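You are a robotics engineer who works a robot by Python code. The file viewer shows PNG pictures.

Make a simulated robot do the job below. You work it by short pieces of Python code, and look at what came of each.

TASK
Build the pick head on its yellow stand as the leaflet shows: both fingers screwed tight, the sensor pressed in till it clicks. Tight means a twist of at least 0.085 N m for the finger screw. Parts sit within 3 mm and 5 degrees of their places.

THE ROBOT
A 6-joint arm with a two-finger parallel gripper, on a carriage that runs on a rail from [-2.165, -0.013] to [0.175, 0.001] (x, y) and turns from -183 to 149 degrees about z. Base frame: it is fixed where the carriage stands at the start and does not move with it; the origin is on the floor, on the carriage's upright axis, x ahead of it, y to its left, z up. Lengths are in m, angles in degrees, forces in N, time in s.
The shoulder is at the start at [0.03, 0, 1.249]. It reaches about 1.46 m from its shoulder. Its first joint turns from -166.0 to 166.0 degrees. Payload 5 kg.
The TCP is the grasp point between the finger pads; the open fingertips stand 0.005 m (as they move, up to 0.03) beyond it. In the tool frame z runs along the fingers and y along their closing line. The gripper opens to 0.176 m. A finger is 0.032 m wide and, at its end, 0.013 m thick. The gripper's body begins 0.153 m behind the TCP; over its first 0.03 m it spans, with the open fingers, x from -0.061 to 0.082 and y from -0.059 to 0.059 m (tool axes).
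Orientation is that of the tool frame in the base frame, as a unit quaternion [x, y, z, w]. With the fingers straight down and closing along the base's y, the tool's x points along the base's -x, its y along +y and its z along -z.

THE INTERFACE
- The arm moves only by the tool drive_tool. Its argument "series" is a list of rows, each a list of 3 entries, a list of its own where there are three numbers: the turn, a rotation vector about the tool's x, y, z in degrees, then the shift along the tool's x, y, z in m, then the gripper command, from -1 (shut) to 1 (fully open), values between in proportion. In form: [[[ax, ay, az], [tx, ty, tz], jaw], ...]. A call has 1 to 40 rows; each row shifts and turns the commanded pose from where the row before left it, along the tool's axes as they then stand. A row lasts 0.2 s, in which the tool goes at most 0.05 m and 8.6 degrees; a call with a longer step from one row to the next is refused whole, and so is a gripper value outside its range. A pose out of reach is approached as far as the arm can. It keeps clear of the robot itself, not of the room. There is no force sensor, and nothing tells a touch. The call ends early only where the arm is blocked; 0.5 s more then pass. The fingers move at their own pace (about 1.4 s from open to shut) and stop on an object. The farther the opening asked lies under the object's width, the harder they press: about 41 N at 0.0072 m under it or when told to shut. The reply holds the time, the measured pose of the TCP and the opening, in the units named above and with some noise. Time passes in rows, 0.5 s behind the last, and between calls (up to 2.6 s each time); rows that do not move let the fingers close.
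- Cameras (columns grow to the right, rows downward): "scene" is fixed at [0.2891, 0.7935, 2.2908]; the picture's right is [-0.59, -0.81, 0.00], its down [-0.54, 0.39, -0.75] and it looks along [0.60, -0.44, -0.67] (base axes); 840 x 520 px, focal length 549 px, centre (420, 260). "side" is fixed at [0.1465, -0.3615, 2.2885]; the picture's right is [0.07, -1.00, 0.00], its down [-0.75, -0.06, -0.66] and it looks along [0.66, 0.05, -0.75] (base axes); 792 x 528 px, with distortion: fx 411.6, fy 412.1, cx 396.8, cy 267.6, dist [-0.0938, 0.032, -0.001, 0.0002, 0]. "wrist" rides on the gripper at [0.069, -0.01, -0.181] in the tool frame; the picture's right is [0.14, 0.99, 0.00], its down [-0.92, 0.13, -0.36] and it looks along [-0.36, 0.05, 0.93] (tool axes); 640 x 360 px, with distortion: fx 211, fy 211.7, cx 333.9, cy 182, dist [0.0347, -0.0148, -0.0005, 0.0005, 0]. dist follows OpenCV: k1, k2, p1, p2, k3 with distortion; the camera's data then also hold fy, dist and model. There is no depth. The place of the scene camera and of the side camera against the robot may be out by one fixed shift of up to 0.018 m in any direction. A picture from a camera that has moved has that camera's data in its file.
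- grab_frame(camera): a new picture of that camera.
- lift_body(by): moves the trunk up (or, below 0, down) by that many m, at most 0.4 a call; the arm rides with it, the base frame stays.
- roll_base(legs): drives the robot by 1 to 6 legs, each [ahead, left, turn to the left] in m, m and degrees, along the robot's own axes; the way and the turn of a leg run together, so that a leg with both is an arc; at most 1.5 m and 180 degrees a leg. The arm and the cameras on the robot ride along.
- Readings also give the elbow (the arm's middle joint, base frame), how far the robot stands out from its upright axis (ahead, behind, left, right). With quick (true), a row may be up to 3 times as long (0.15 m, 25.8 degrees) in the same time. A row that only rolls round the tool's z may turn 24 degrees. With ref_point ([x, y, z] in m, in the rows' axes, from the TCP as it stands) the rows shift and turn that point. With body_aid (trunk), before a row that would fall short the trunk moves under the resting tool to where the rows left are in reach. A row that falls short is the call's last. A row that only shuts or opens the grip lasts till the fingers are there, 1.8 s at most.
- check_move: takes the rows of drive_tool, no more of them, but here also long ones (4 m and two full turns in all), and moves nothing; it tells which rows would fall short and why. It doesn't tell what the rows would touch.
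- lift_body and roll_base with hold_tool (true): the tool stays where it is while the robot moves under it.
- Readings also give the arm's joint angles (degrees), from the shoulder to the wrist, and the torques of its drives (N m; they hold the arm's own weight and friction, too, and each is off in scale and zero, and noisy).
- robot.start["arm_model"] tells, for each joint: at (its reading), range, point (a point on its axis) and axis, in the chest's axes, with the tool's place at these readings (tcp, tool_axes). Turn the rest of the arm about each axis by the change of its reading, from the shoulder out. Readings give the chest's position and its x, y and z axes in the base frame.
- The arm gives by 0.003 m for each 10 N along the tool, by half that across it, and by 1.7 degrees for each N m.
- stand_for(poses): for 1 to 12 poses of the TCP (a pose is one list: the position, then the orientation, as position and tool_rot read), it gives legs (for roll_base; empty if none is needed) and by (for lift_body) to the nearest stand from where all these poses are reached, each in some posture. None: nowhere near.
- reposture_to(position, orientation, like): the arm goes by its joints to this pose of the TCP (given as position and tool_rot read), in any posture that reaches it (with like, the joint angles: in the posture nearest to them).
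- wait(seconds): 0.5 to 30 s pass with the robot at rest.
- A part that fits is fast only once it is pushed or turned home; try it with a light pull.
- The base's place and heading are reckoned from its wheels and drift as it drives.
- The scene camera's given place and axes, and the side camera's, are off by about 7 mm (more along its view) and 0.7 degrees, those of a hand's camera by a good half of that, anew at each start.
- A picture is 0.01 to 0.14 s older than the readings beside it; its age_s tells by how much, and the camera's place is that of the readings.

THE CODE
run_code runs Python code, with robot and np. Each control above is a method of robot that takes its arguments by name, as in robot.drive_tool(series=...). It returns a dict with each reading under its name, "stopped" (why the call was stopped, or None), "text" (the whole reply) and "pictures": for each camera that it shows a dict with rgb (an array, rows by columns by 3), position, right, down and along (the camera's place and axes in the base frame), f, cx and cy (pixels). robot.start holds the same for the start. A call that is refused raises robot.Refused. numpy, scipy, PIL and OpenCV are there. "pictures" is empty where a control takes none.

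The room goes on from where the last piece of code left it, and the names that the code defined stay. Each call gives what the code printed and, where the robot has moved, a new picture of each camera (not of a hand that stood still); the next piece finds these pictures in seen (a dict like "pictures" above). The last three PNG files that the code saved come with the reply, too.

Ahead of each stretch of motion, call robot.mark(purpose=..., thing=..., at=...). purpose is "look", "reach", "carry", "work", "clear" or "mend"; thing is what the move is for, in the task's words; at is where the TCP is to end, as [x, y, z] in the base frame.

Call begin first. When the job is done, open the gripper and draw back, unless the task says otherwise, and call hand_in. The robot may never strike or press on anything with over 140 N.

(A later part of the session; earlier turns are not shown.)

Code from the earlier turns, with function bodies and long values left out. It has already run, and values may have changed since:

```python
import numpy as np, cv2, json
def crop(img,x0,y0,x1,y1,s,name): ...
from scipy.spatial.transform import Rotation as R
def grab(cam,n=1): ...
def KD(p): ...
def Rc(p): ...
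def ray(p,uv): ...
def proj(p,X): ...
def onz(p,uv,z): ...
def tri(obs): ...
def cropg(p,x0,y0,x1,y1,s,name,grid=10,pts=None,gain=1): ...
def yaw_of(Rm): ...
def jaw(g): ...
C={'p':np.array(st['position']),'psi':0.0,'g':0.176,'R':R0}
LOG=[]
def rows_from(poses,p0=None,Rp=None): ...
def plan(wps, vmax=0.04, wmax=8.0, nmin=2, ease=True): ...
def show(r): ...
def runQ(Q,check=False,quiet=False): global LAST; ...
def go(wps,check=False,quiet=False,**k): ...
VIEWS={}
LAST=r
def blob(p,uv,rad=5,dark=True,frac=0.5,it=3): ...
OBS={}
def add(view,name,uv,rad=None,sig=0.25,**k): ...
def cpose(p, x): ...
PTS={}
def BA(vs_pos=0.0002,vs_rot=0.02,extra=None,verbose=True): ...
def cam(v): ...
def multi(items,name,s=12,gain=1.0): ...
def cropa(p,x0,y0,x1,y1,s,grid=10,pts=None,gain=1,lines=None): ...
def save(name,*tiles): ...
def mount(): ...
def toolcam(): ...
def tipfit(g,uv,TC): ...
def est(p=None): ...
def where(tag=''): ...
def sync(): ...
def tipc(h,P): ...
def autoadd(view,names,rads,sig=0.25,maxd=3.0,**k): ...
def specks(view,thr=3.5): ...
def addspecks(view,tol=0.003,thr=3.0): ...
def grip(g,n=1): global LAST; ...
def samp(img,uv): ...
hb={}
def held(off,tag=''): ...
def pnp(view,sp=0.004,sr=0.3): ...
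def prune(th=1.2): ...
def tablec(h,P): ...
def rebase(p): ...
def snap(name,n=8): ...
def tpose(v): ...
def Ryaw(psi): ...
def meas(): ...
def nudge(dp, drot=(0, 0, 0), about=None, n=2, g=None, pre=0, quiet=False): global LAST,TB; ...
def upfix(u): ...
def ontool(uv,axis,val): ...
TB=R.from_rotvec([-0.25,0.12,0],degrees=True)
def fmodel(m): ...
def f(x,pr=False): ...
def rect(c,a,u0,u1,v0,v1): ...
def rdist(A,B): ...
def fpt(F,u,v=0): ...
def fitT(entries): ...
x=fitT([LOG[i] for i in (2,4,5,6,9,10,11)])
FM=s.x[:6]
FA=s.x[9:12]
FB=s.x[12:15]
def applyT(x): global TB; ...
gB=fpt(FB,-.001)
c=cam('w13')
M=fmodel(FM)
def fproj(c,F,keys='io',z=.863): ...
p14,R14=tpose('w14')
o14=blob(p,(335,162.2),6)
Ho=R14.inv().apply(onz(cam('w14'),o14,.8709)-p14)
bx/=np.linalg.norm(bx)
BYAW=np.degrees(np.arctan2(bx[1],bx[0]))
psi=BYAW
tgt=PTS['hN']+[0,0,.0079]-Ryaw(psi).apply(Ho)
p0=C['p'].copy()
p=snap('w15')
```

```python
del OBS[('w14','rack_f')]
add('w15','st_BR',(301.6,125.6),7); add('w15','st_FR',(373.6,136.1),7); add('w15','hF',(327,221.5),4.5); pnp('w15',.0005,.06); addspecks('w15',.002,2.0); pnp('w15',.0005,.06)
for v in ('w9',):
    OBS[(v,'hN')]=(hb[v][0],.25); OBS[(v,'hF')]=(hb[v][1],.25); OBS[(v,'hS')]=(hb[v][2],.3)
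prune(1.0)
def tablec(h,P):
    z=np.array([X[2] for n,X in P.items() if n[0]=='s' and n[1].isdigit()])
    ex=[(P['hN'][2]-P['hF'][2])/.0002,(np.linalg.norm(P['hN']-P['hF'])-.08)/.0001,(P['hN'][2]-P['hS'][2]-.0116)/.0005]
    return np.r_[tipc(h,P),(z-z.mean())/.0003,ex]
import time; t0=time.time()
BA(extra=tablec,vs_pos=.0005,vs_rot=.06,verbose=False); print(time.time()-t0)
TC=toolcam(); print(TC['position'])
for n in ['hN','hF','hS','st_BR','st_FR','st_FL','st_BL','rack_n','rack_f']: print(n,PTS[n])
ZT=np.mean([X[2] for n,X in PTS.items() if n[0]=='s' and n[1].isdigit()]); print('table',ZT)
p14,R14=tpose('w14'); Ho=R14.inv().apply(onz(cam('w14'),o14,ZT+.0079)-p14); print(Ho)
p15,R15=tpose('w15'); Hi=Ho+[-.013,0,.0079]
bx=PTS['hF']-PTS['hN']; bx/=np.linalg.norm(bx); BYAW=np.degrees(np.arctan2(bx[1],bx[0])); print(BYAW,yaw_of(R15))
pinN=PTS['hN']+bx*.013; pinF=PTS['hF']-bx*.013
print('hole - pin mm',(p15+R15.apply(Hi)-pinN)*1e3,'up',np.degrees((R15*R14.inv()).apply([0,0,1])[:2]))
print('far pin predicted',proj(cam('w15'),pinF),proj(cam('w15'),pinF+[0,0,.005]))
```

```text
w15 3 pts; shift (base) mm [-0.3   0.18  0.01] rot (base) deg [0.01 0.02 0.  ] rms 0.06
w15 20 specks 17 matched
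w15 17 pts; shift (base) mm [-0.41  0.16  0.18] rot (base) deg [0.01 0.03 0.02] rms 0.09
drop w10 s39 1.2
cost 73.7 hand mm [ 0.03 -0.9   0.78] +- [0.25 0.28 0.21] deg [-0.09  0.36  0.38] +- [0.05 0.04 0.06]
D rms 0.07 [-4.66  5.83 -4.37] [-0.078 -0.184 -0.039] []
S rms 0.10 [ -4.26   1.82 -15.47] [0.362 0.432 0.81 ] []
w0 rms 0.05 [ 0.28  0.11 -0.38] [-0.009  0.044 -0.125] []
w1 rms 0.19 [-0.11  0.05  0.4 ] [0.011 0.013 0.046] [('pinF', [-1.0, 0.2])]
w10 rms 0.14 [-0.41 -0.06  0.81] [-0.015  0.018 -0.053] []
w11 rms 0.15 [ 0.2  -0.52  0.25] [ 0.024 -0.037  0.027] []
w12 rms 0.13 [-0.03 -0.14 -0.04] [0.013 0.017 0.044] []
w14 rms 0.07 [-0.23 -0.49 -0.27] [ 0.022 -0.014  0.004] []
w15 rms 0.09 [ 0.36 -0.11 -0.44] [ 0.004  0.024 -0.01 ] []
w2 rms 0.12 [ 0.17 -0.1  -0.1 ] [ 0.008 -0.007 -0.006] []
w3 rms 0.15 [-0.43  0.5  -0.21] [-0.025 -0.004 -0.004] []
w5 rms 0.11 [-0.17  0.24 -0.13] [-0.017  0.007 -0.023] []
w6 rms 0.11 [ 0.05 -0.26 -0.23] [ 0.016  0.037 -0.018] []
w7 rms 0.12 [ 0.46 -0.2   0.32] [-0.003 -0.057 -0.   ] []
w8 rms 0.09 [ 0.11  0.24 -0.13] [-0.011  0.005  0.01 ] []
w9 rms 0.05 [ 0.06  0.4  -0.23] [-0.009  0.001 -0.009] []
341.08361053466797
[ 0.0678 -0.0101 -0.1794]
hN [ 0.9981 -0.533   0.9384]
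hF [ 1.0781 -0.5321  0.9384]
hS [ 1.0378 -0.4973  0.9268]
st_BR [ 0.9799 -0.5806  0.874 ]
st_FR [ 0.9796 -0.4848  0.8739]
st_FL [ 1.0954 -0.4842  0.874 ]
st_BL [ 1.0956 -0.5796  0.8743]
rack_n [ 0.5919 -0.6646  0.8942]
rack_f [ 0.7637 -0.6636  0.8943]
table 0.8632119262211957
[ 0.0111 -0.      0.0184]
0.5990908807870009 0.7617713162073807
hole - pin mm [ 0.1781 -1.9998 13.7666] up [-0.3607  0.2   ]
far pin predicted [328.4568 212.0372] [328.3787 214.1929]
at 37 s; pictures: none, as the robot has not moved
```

```python
UPf=R14.inv().apply([0,0,1])
def stand_loc(v,names=('st_BR','st_FR','hF')):
    rad={'hF':.005,'hN':.005,'hS':.010}
    autoadd(v,list(names),[rad.get(n,.009) for n in names]); pnp(v,.0005,.06); addspecks(v,.0015,2.0); pnp(v,.0005,.06); return tpose(v)
dr=upfix(R15.apply(UPf))*.7; dr[2]=-0.1
e=p15+R15.apply(Hi)-pinN
r=nudge([-e[0],-e[1],-0.006],dr,about=Hi,n=3,pre=2)
p=snap('w16'); pp,RR=stand_loc('w16')
print('hole - pin mm',(pp+RR.apply(Hi)-pinN)*1e3,'up',np.degrees(RR.apply(UPf)[:2]),yaw_of(RR))
save('b.png',cropa(p,300,130,380,235,10,gain=1.6))
```

```text
t 37.7 pos [ 1.0092 -0.5322  0.9726] dev mm [ 0.7 -0.9 -0.9] yaw 0.80 (cmd 0.59) tilt [-0.23  0.23] gap 0.024 stop None
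   q [33.3, 57.7, 0.0, 70.2, 0.0, 52.5, -34.2] tau [0.89, -74.48, 1.18, -14.03, -0.52, 1.13, -0.11]
w16 camera data - reading mm [ 0.4  0.4 -1.2]
st_BR [298.5 126.5] [0.06 0.27]
st_FR [371.8 137.4] [0.14 0.14]
hF [324.5 224.4] [0.3  0.65]
w16 3 pts; shift (base) mm [-0.19 -0.19 -0.36] rot (base) deg [-0.    0.02 -0.02] rms 0.13
w16 19 specks 19 matched
w16 19 pts; shift (base) mm [-0.2  -0.19 -0.31] rot (base) deg [-0.01  0.02  0.  ] rms 0.13
hole - pin mm [-0.4452  0.5319  7.5575] up [ 0.0738 -0.105 ] 0.7982110173926936
at 38 s; pictures: scene, wrist, side, b.png
```

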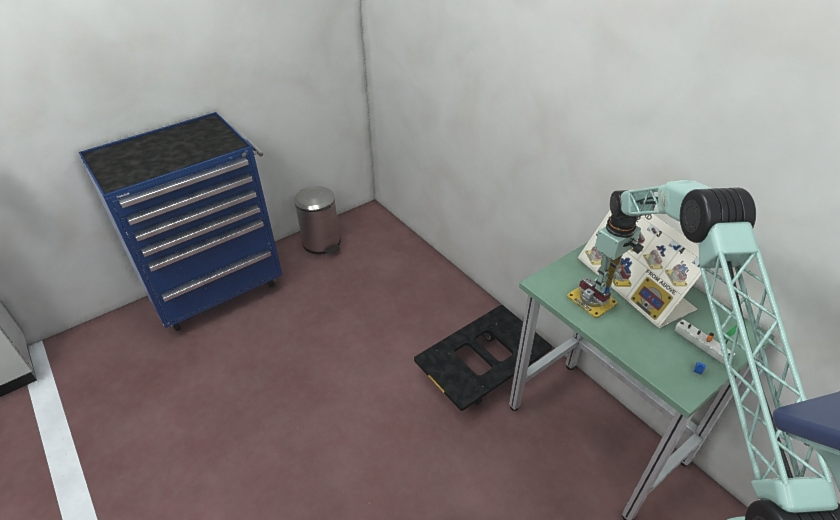

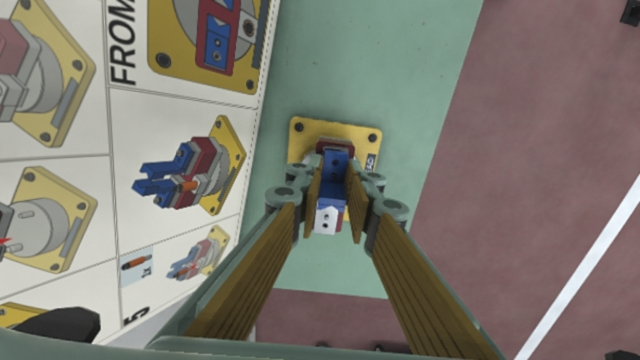

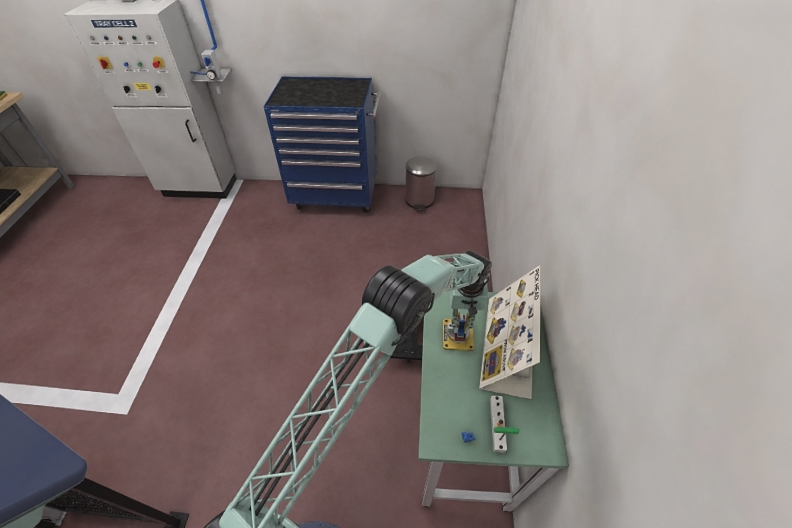

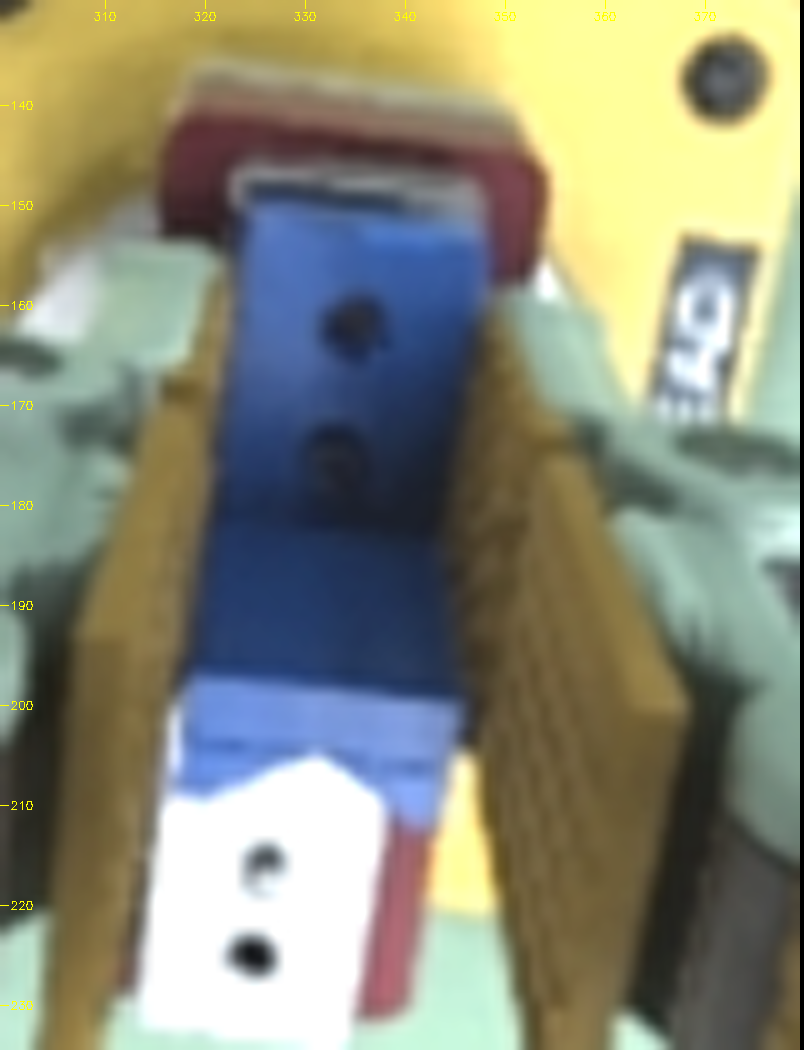

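```python
r=nudge([0.0003,-0.0004,-0.0095],n=5,pre=1)
p=snap('w17'); pp,RR=stand_loc('w17')
print('hole - pin mm',(pp+RR.apply(Hi)-pinN)*1e3,'up',np.degrees(RR.apply(UPf)[:2]),yaw_of(RR))
save('b.png',cropa(VIEWS['w16'],300,130,380,235,8,gain=1.6),cropa(p,300,130,380,235,8,gain=1.6))
```

```text
t 38.8 pos [ 1.0098 -0.5321  0.9668] dev mm [ 1.  -0.4  2.8] yaw 0.80 (cmd 0.59) tilt [-0.23  0.23] gap 0.024 stop None
   q [33.3, 58.1, 0.0, 70.2, 0.0, 52.1, -34.1] tau [0.7, -69.76, 1.79, -11.92, -0.29, 0.54, 0.07]
w17 camera data - reading mm [-0.2  0.5 -1.4]
st_BR [297.9 126.6] [0.25 0.46]
st_FR [372.7 137.7] [0.41 0.42]
hF [324.4 226.8] [0.45 0.99]
w17 3 pts; shift (base) mm [-0.36 -0.38 -0.53] rot (base) deg [-0.02  0.03 -0.01] rms 0.14
w17 18 specks 18 matched
w17 19 pts; shift (base) mm [-0.39 -0.42 -0.56] rot (base) deg [-0.03  0.01 -0.  ] rms 0.11
hole - pin mm [-0.0056  0.2798  1.5151] up [ 0.1033 -0.0191] 0.7806295215248111
at 39 s; pictures: scene, wrist, side, b.png
```

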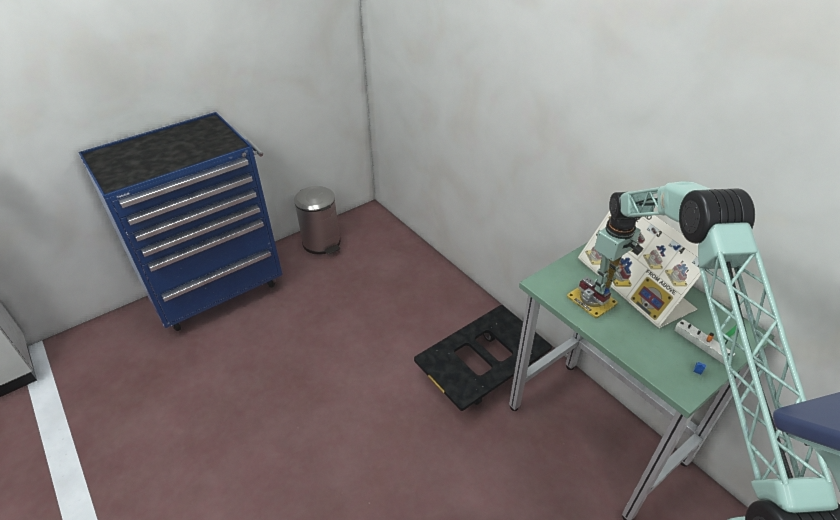

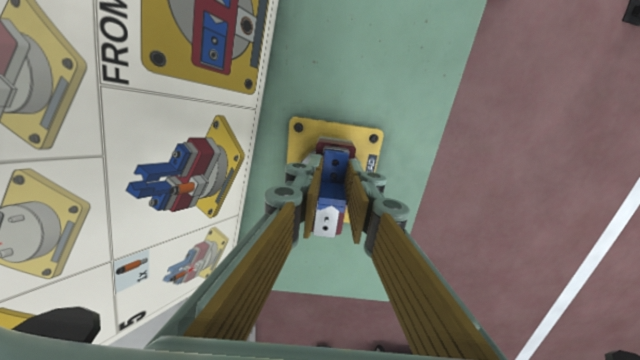

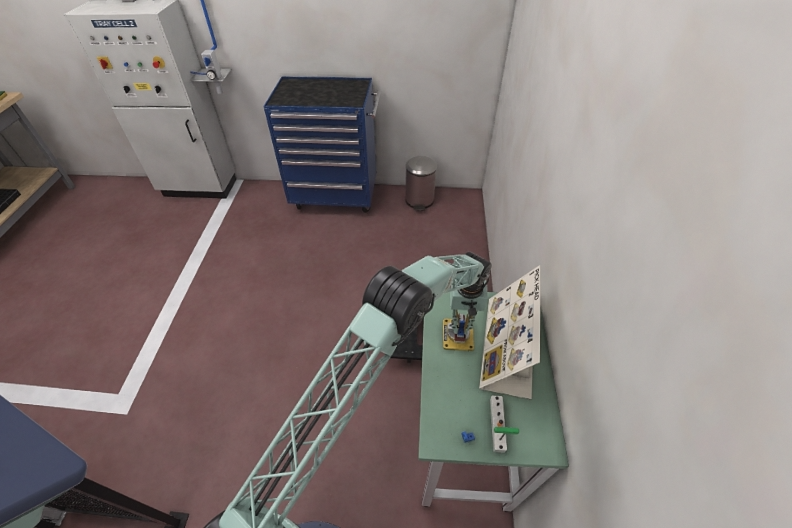

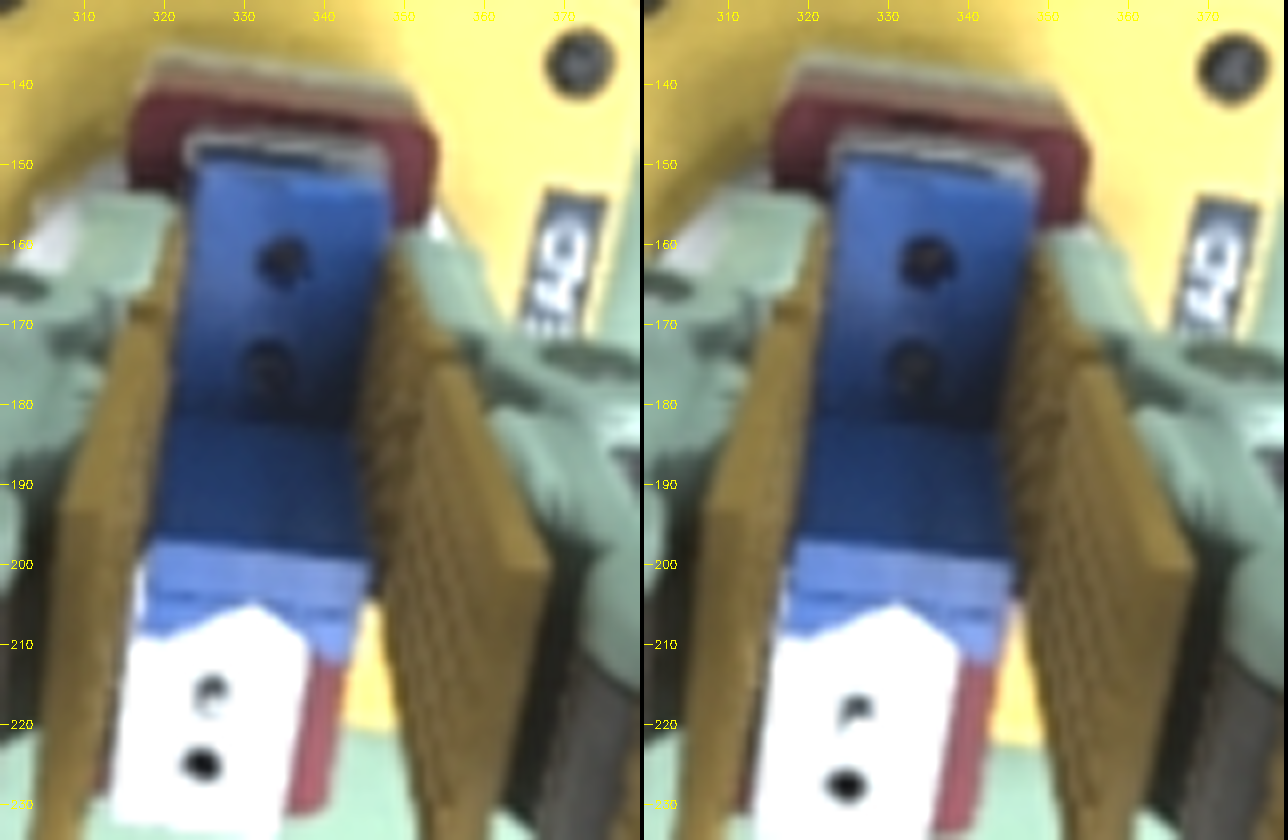

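```python
robot.mark(purpose='work',thing='first finger',at=[1.0095,-0.5323,0.965])
r=nudge([0,0,-0.004],n=3)
p=snap('w18'); pp,RR=stand_loc('w18')
print('hole - pin mm',(pp+RR.apply(Hi)-pinN)*1e3,'up',np.degrees(RR.apply(UPf)[:2]),yaw_of(RR))
S3=grab('scene',10); D3=grab('side',10)
save('b.png',cropa(VIEWS['w17'],300,130,380,235,8,gain=1.6),cropa(p,300,130,380,235,8,gain=1.6))
save('a.png',cropa(S3,570,262,625,320,16))
```

```text
t 39.6 pos [ 1.0098 -0.5321  0.9668] dev mm [ 1.  -0.4  6.8] yaw 0.80 (cmd 0.59) tilt [-0.23  0.23] gap 0.024 stop None
   q [33.3, 58.1, 0.0, 70.1, 0.0, 52.1, -34.1] tau [0.65, -60.95, 1.21, -9.81, -0.39, 0.33, 0.1]
w18 camera data - reading mm [-0.2  0.5 -1.4]
st_BR [297.9 126.6] [0.27 0.51]
st_FR [372.7 137.7] [0.39 0.43]
hF [324.4 226.8] [0.47 1.01]
w18 3 pts; shift (base) mm [-0.39 -0.4  -0.51] rot (base) deg [-0.02  0.03 -0.02] rms 0.14
w18 19 specks 19 matched
w18 20 pts; shift (base) mm [-0.41 -0.41 -0.57] rot (base) deg [-0.03  0.01 -0.  ] rms 0.11
hole - pin mm [-0.0246  0.2926  1.5033] up [ 0.0859 -0.013 ] 0.7803288152398503
at 40 s; pictures: scene, wrist, side, b.png, a.png
```

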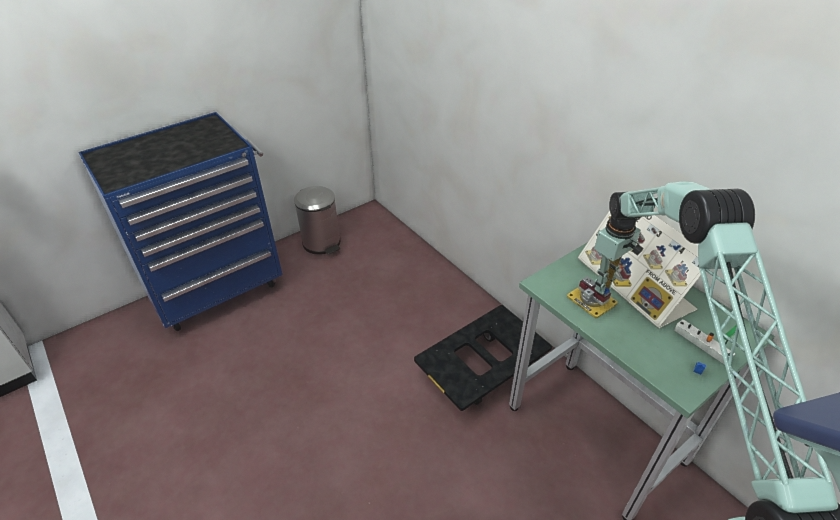

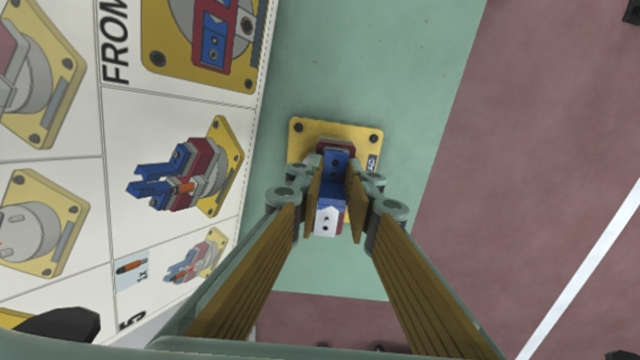

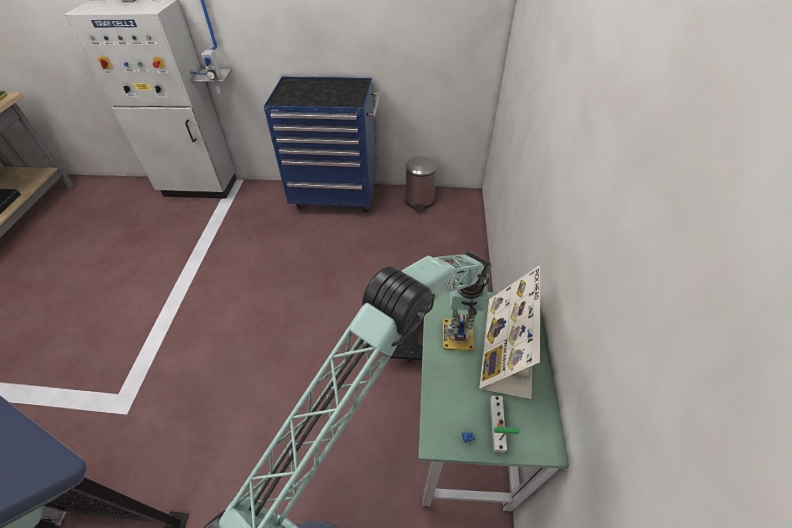

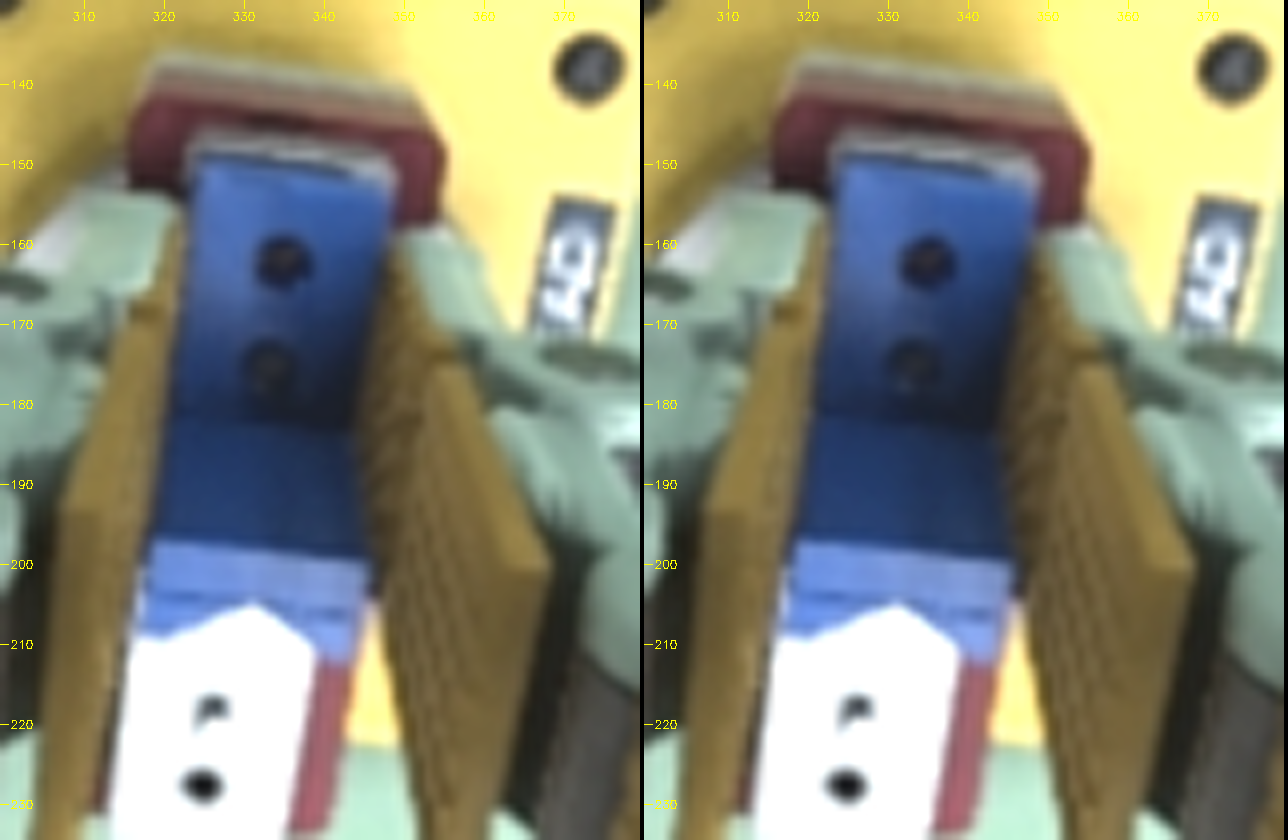

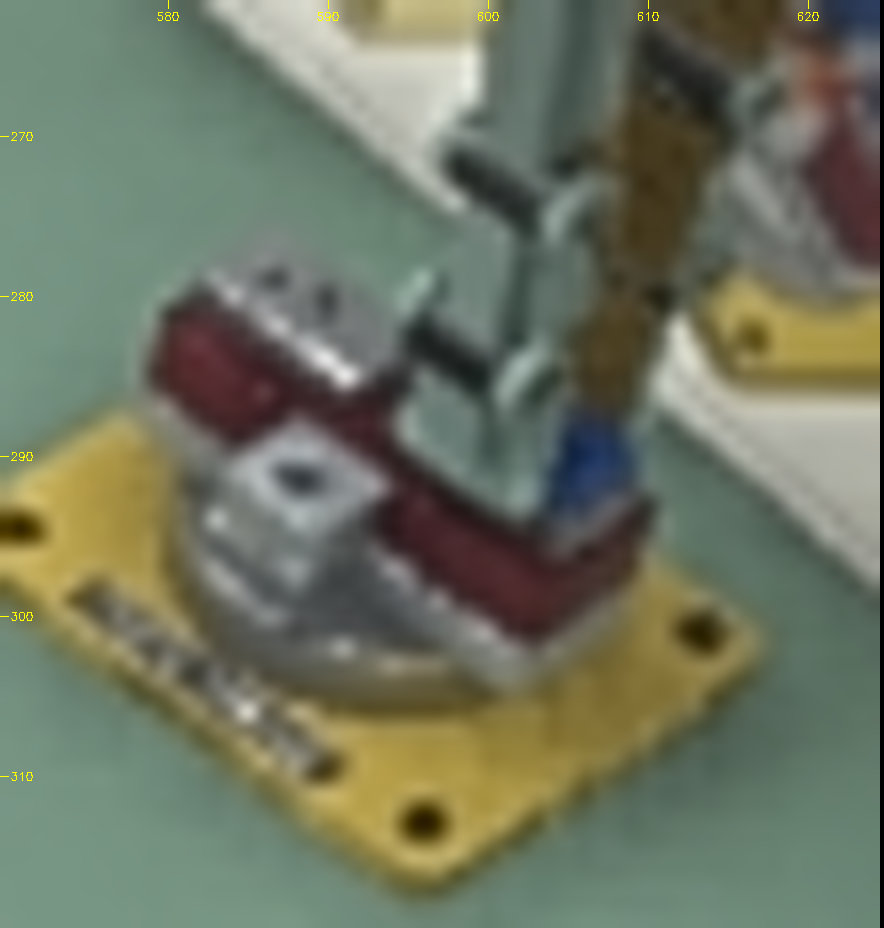

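```python
robot.mark(purpose='clear',thing='first finger',at=[1.005,-0.533,1.01])
def seq(steps,quiet=False):
    # steps: (shift in base axes, turn about the vertical in degrees, gap), one row each
    global LAST
    poses=[]; p=C['p'].copy(); Rq=C['R']; psi=C['psi']
    for dp,dpsi,g in steps:
        p=p+np.array(dp,float); Rq=R.from_rotvec(Rq.apply([0,0,-1])*dpsi,degrees=True)*Rq; psi+=dpsi; poses.append((p,Rq,g))
    rows=rows_from(poses)
    for rw,(dp,dpsi,g) in zip(rows,steps):
        if not np.any(dp): rw[1]=[0,0,0]; rw[0]=[0,0,float(-dpsi)]
    r=robot.drive_tool(series=rows); C.update(p=p,R=Rq,psi=psi,g=g); LAST=r; LOG.append((dict(C),{k:v for k,v in r.items() if k!='pictures'}))
    if not quiet or r['stopped']: show(r)
    if r['stopped']: print(r['text'])
    return r
r=seq([([0,0,.004],0,.01),([0,0,.003],0,.01),([0,0,0],0,.038)])
p=snap('w19'); pp,RR=stand_loc('w19')
FN=np.array([pinN[0],pinN[1],np.radians(BYAW)]); M=fmodel(FM)
save('b.png',cropa(VIEWS['w18'],300,130,380,235,8,gain=1.6,pts=fproj(cam('w18'),FN,list(M),z=PTS['hN'][2])),cropa(p,300,130,380,235,8,gain=1.6,pts=fproj(cam('w19'),FN,list(M),z=PTS['hN'][2])))
```

```text
t 40.7 pos [ 1.0098 -0.5321  0.9668] dev mm [ 1.  -0.4 -0.2] yaw 0.80 (cmd 0.59) tilt [-0.23  0.23] gap 0.0375 stop None
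   q [33.3, 58.0, 0.0, 70.2, 0.0, 52.1, -34.2] tau [-0.09, -75.32, 0.44, -13.38, -0.37, 0.86, -0.08]
w19 camera data - reading mm [-0.2  0.4 -1.4]
st_BR [297.9 126.6] [0.31 0.5 ]
st_FR [372.7 137.7] [0.48 0.38]
hF [324.4 226.8] [0.51 1.  ]
w19 3 pts; shift (base) mm [-0.36 -0.44 -0.54] rot (base) deg [-0.02  0.03 -0.02] rms 0.15
w19 20 specks 20 matched
w19 20 pts; shift (base) mm [-0.39 -0.42 -0.52] rot (base) deg [-0.03  0.01 -0.01] rms 0.13
at 41 s; pictures: scene, wrist, side, b.png
```

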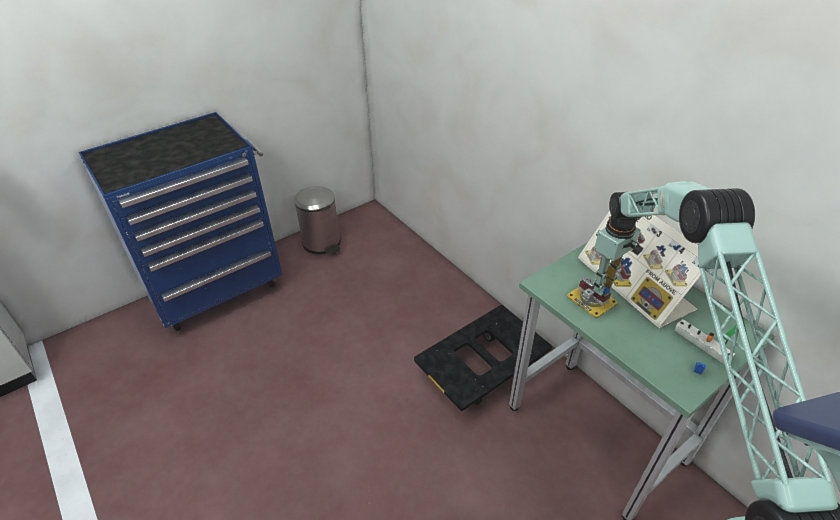

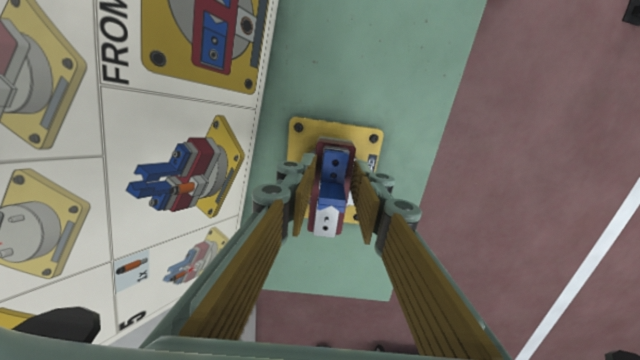

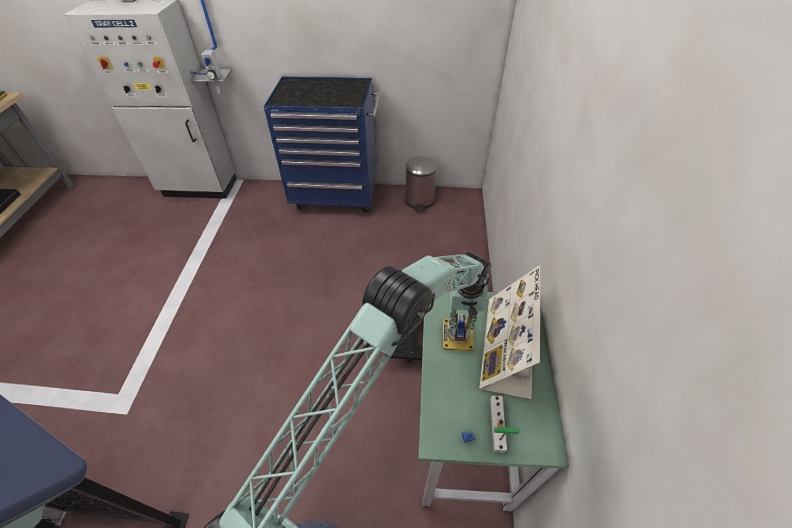

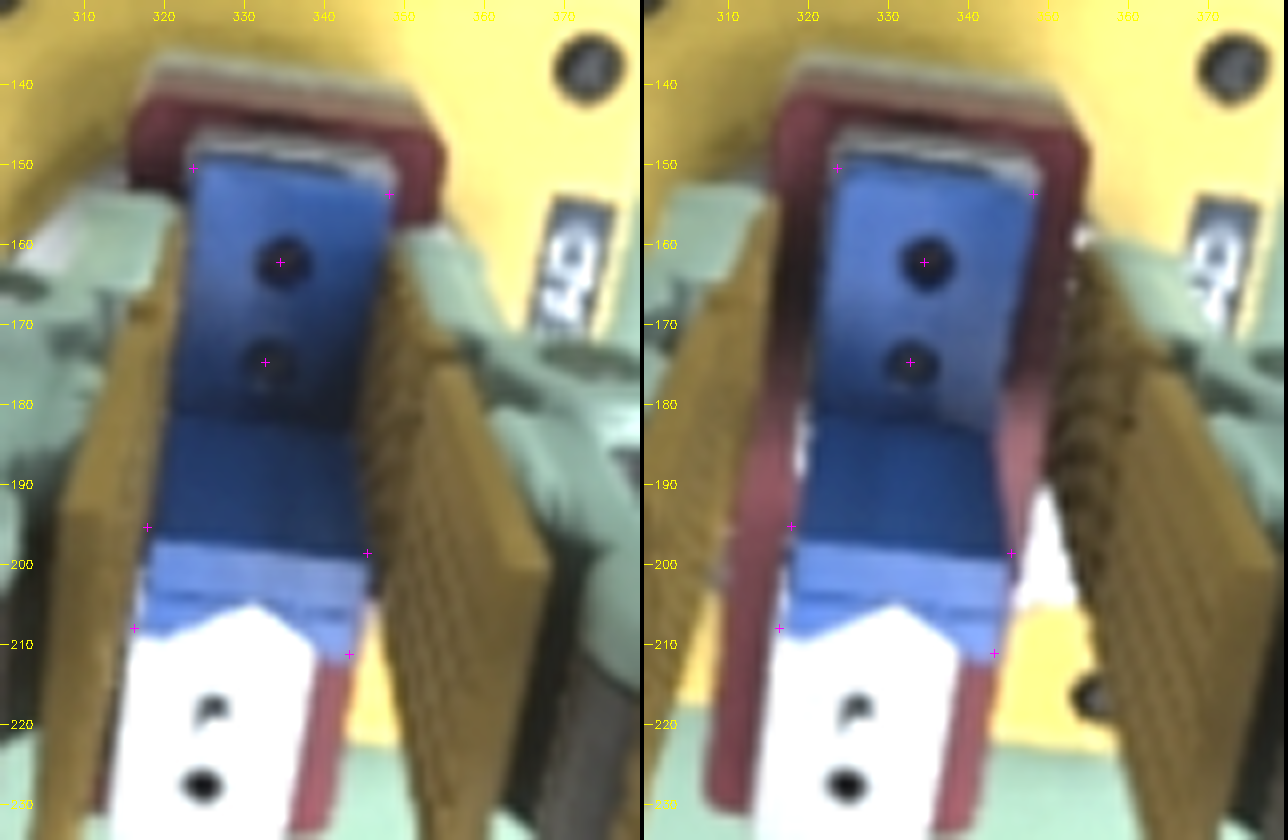

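```python
gA=fpt(FA,0.0); psiA=np.degrees(FA[2])-180; print(gA,psiA)
robot.mark(purpose='reach',thing='second finger',at=[float(gA[0]),float(gA[1]),0.89])
p0=C['p'].copy(); TB=R.identity()
r=go([(p0+[-0.004,0,0.025],.6,.038),(p0+[-0.03,0,0.045],.6,.038),((0.93,-0.533,1.012),-4,.038),((0.66,-0.55,0.975),-62,.04),((gA[0],gA[1],0.938),psiA,.04)])
p=snap('w20')
autoadd('w20',['rack_n','rack_f'],[.011,.011]); pnp('w20',.0005,.06); addspecks('w20',.0015,2.0); pnp('w20',.0005,.06)
save('b.png',cropa(p,280,115,400,215,10,gain=1.3,pts=fproj(cam('w20'),FA,list(M))))
```

```text
[ 0.6247 -0.5574] -68.48089981424503
t 44.2 pos [ 0.6251 -0.5586  0.9373] dev mm [ 0.4 -1.2 -0.7] yaw -68.49 (cmd -68.48) tilt [-0.09  0.06] gap 0.0396 stop None
   q [52.7, 43.8, 0.0, 113.8, -0.2, 22.5, 16.0] tau [0.32, -57.13, 0.66, -5.23, -0.46, 0.94, -0.01]
w20 camera data - reading mm [0.9 2.  0.9]
rack_n [267.2 226.3] [-0.14  6.43]
rack_f [384.3 278.3] [0.65 0.96]
w20 1 pts; shift (base) mm [-0.55  0.17 -0.52] rot (base) deg [ 0.03  0.05 -0.02] rms 0.15
w20 37 specks 32 matched
w20 28 pts; shift (base) mm [-0.75  0.46 -0.42] rot (base) deg [-0.    0.04 -0.04] rms 0.18
at 44 s; pictures: scene, wrist, side, b.png
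```

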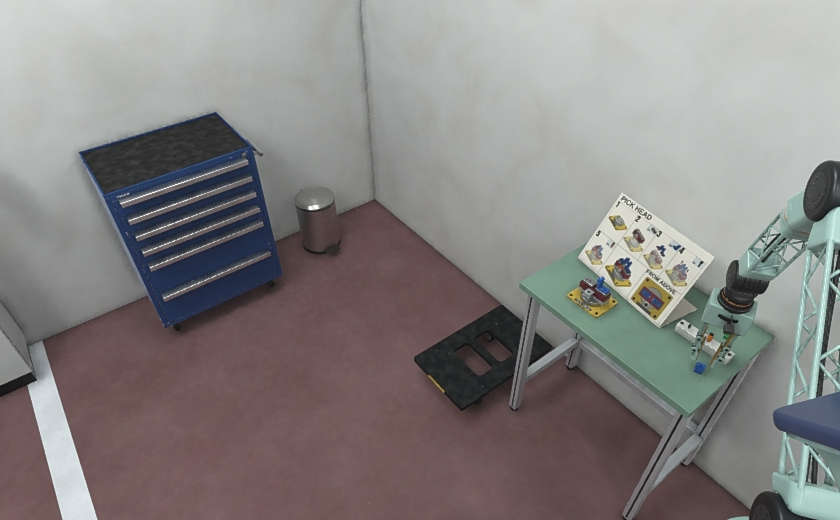

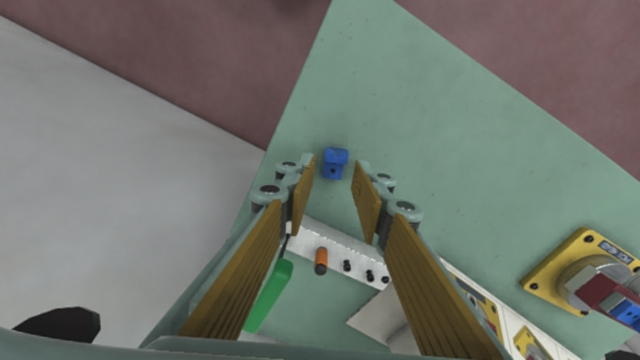

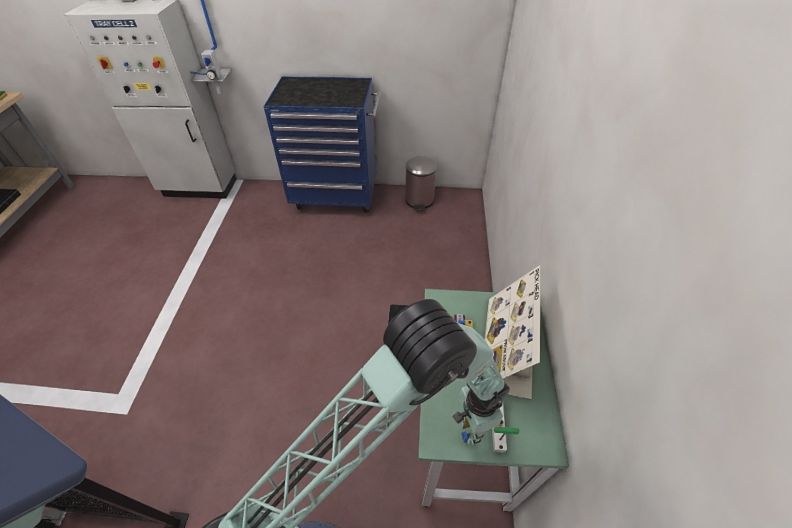

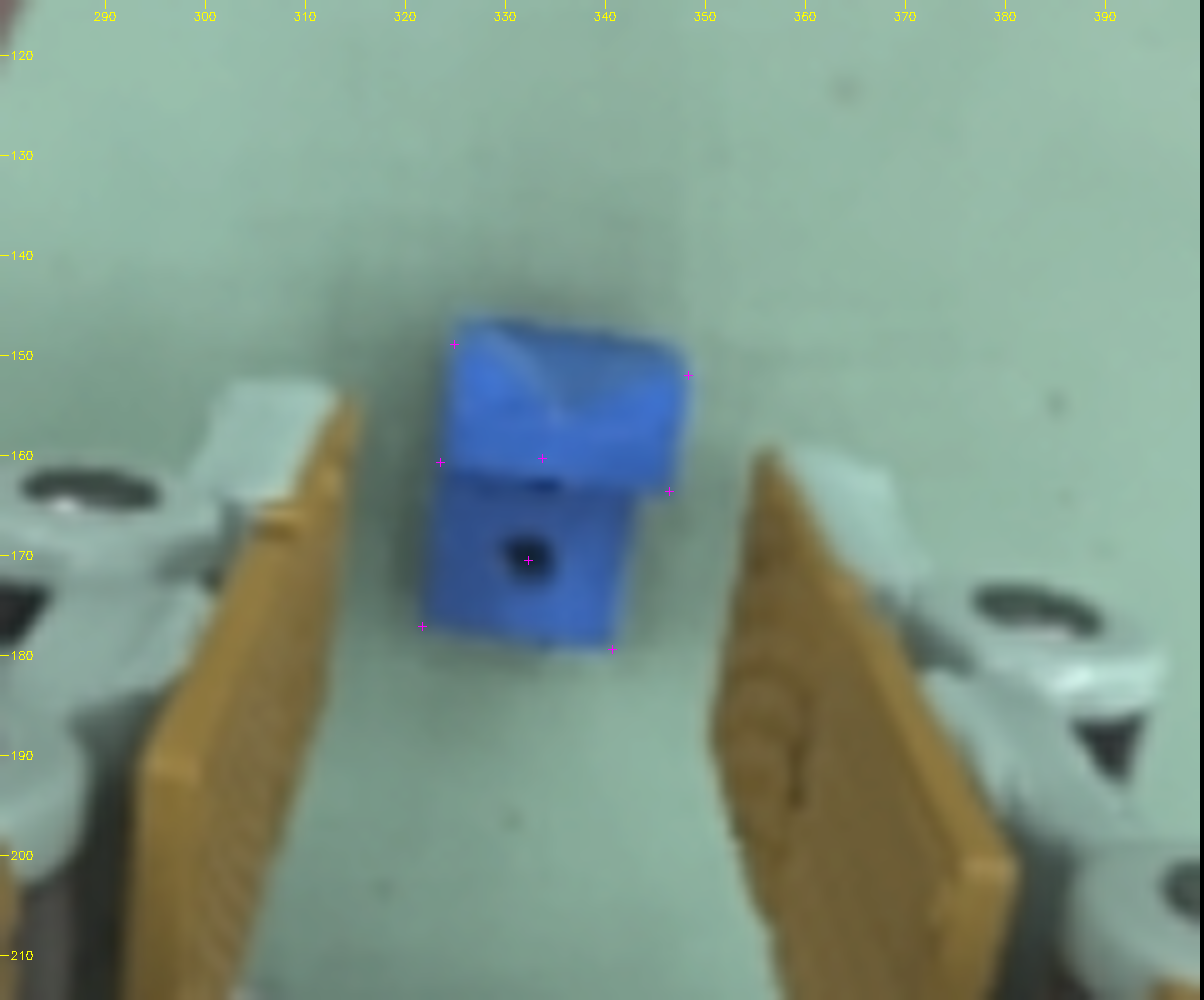

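```python
r=go([((gA[0],gA[1]+.0006,0.925),psiA,0.04),((gA[0],gA[1]+.0006,0.8905),psiA,0.038)],vmax=0.016)
p=snap('w21'); addspecks('w21',.002,2.0); pnp('w21',.0005,.06); pp,RR=tpose('w21')
oo=onz(cam('w21'),blob(p,fproj(cam('w21'),FA,'o')[0],6),ZT+.0079); print('outer hole in tool',RR.inv().apply(oo-pp))
if abs(RR.inv().apply(oo-pp)[1])<.002 and not r['stopped']:
    r=grip(0.010); p=snap('w22'); addspecks('w22',.002,2.0); pnp('w22',.0005,.06)
    save('b.png',cropa(VIEWS['w21'],300,135,380,225,8,gain=1.5,grid=5,pts=fproj(cam('w21'),FA,list(M))),cropa(p,300,135,380,225,8,gain=1.5,grid=5,pts=fproj(cam('w22'),FA,list(M))))
```

```text
t 45.8 pos [ 0.6232 -0.5574  0.8905] dev mm [-1.5 -0.6  0. ] yaw -68.40 (cmd -68.48) tilt [0. 0.] gap 0.0376 stop None
   q [52.8, 47.5, 0.0, 113.9, 0.3, 18.6, 15.5] tau [0.51, -59.13, 1.78, -5.39, -0.52, 0.82, 0.13]
w21 camera data - reading mm [2.4 1.8 0.4]
w21 41 specks 41 matched
w21 30 pts; shift (base) mm [ 0.46 -0.14 -0.02] rot (base) deg [-0.02 -0.04 -0.07] rms 0.25
outer hole in tool [-0.0127  0.0009  0.0194]
t 46.6 pos [ 0.6232 -0.5575  0.8905] dev mm [-1.5 -0.7  0. ] yaw -68.40 (cmd -68.48) tilt [0. 0.] gap 0.0242 stop None
   q [52.8, 47.5, 0.0, 113.9, 0.3, 18.6, 15.5] tau [1.21, -60.67, 1.33, -5.06, -0.64, 0.82, 0.03]
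w22 camera data - reading mm [2.4 1.8 0.4]
w22 46 specks 45 matched
w22 34 pts; shift (base) mm [ 0.47 -0.15  0.01] rot (base) deg [-0.01 -0.04 -0.07] rms 0.24
at 47 s; pictures: scene, wrist, side, b.png
```

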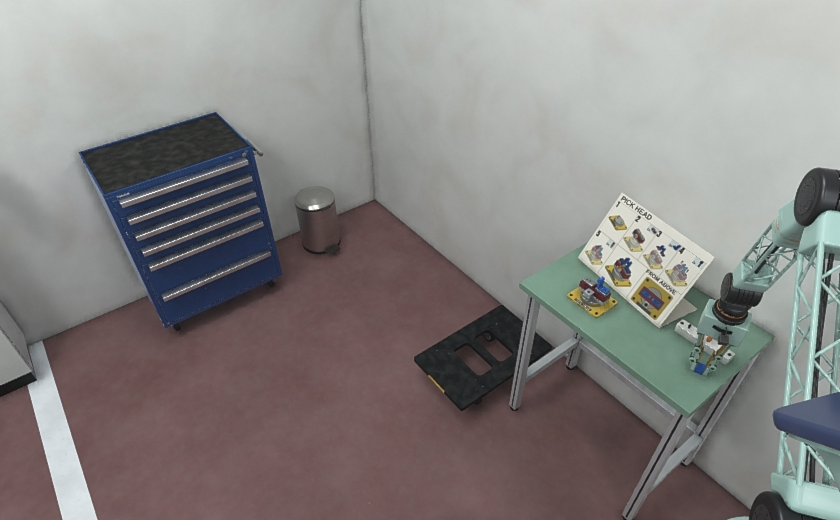

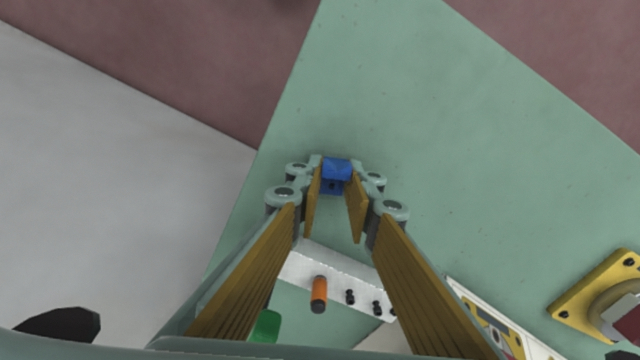

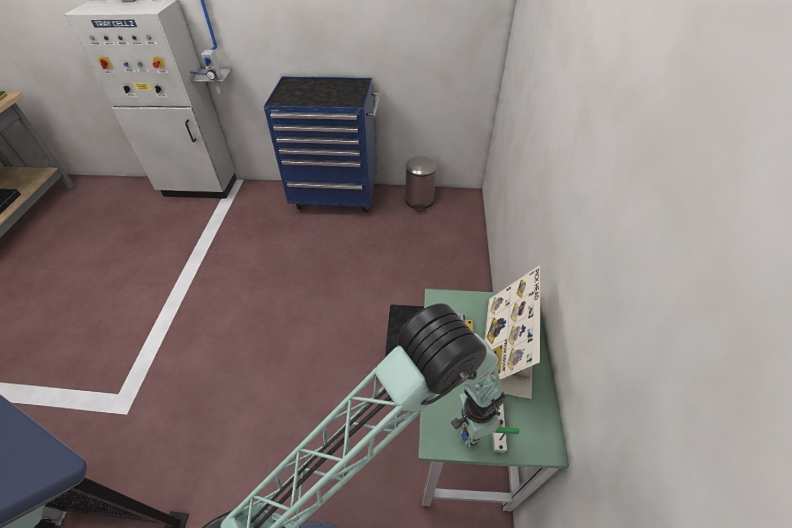

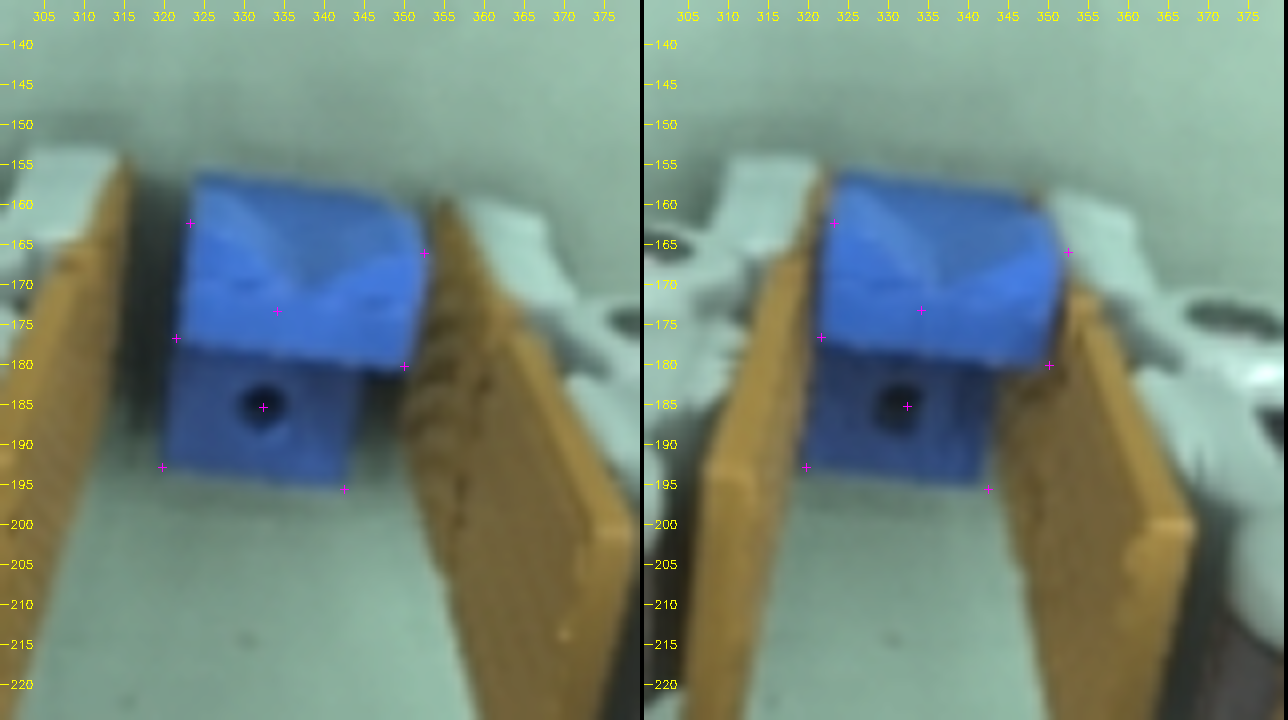

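```python
p22,R22=tpose('w22'); o22=blob(VIEWS['w22'],(331.3,185.3),6); Ho=R22.inv().apply(onz(cam('w22'),o22,ZT+.0079)-p22); Hi=Ho+[.013,0,.0079]; UPf=R22.inv().apply([0,0,1]); print(o22,Ho,UPf)
psi=BYAW; tgt=pinF-Ryaw(psi).apply(Hi); print(tgt)
robot.mark(purpose='carry',thing='second finger',at=[float(v) for v in tgt])
p0=C['p'].copy(); off=np.array([-.0005,.001,0])
r=go([(p0+[0,0.001,0.025],psiA,.01),(p0+[0.02,0.01,0.07],-62,.01),((0.78,-0.535,1.015),-35,.01),((0.97,-0.532,1.03),psi,.01),((1.052,-0.532,1.028),psi,.01),(tgt+off+[0,0,.048],psi,.01),(tgt+off+[0,0,.014],psi,.01)],vmax=0.035)
p=snap('w23')
cropg(p,0,0,640,360,2,'a.png',grid=20)
save('b.png',cropa(p,280,85,400,215,8,gain=1.3))
```

```text
[331.3167 185.1968] [-0.013  -0.0003  0.0194] [ 0.0001  0.0019 -1.    ]
[ 1.0651 -0.532   0.9657]
t 50.7 pos [ 1.0671 -0.5313  0.9776] dev mm [ 2.5 -0.3 -2.1] yaw 0.57 (cmd 0.60) tilt [0. 0.] gap 0.0242 stop None
   q [31.7, 61.6, 0.0, 60.1, 0.1, 58.4, -32.3] tau [-0.11, -77.29, 2.16, -14.83, -0.47, 0.94, 0.02]
w23 camera data - reading mm [-1.8  0.3 -0.1]
at 51 s; pictures: scene, wrist, side, a.png, b.png
```

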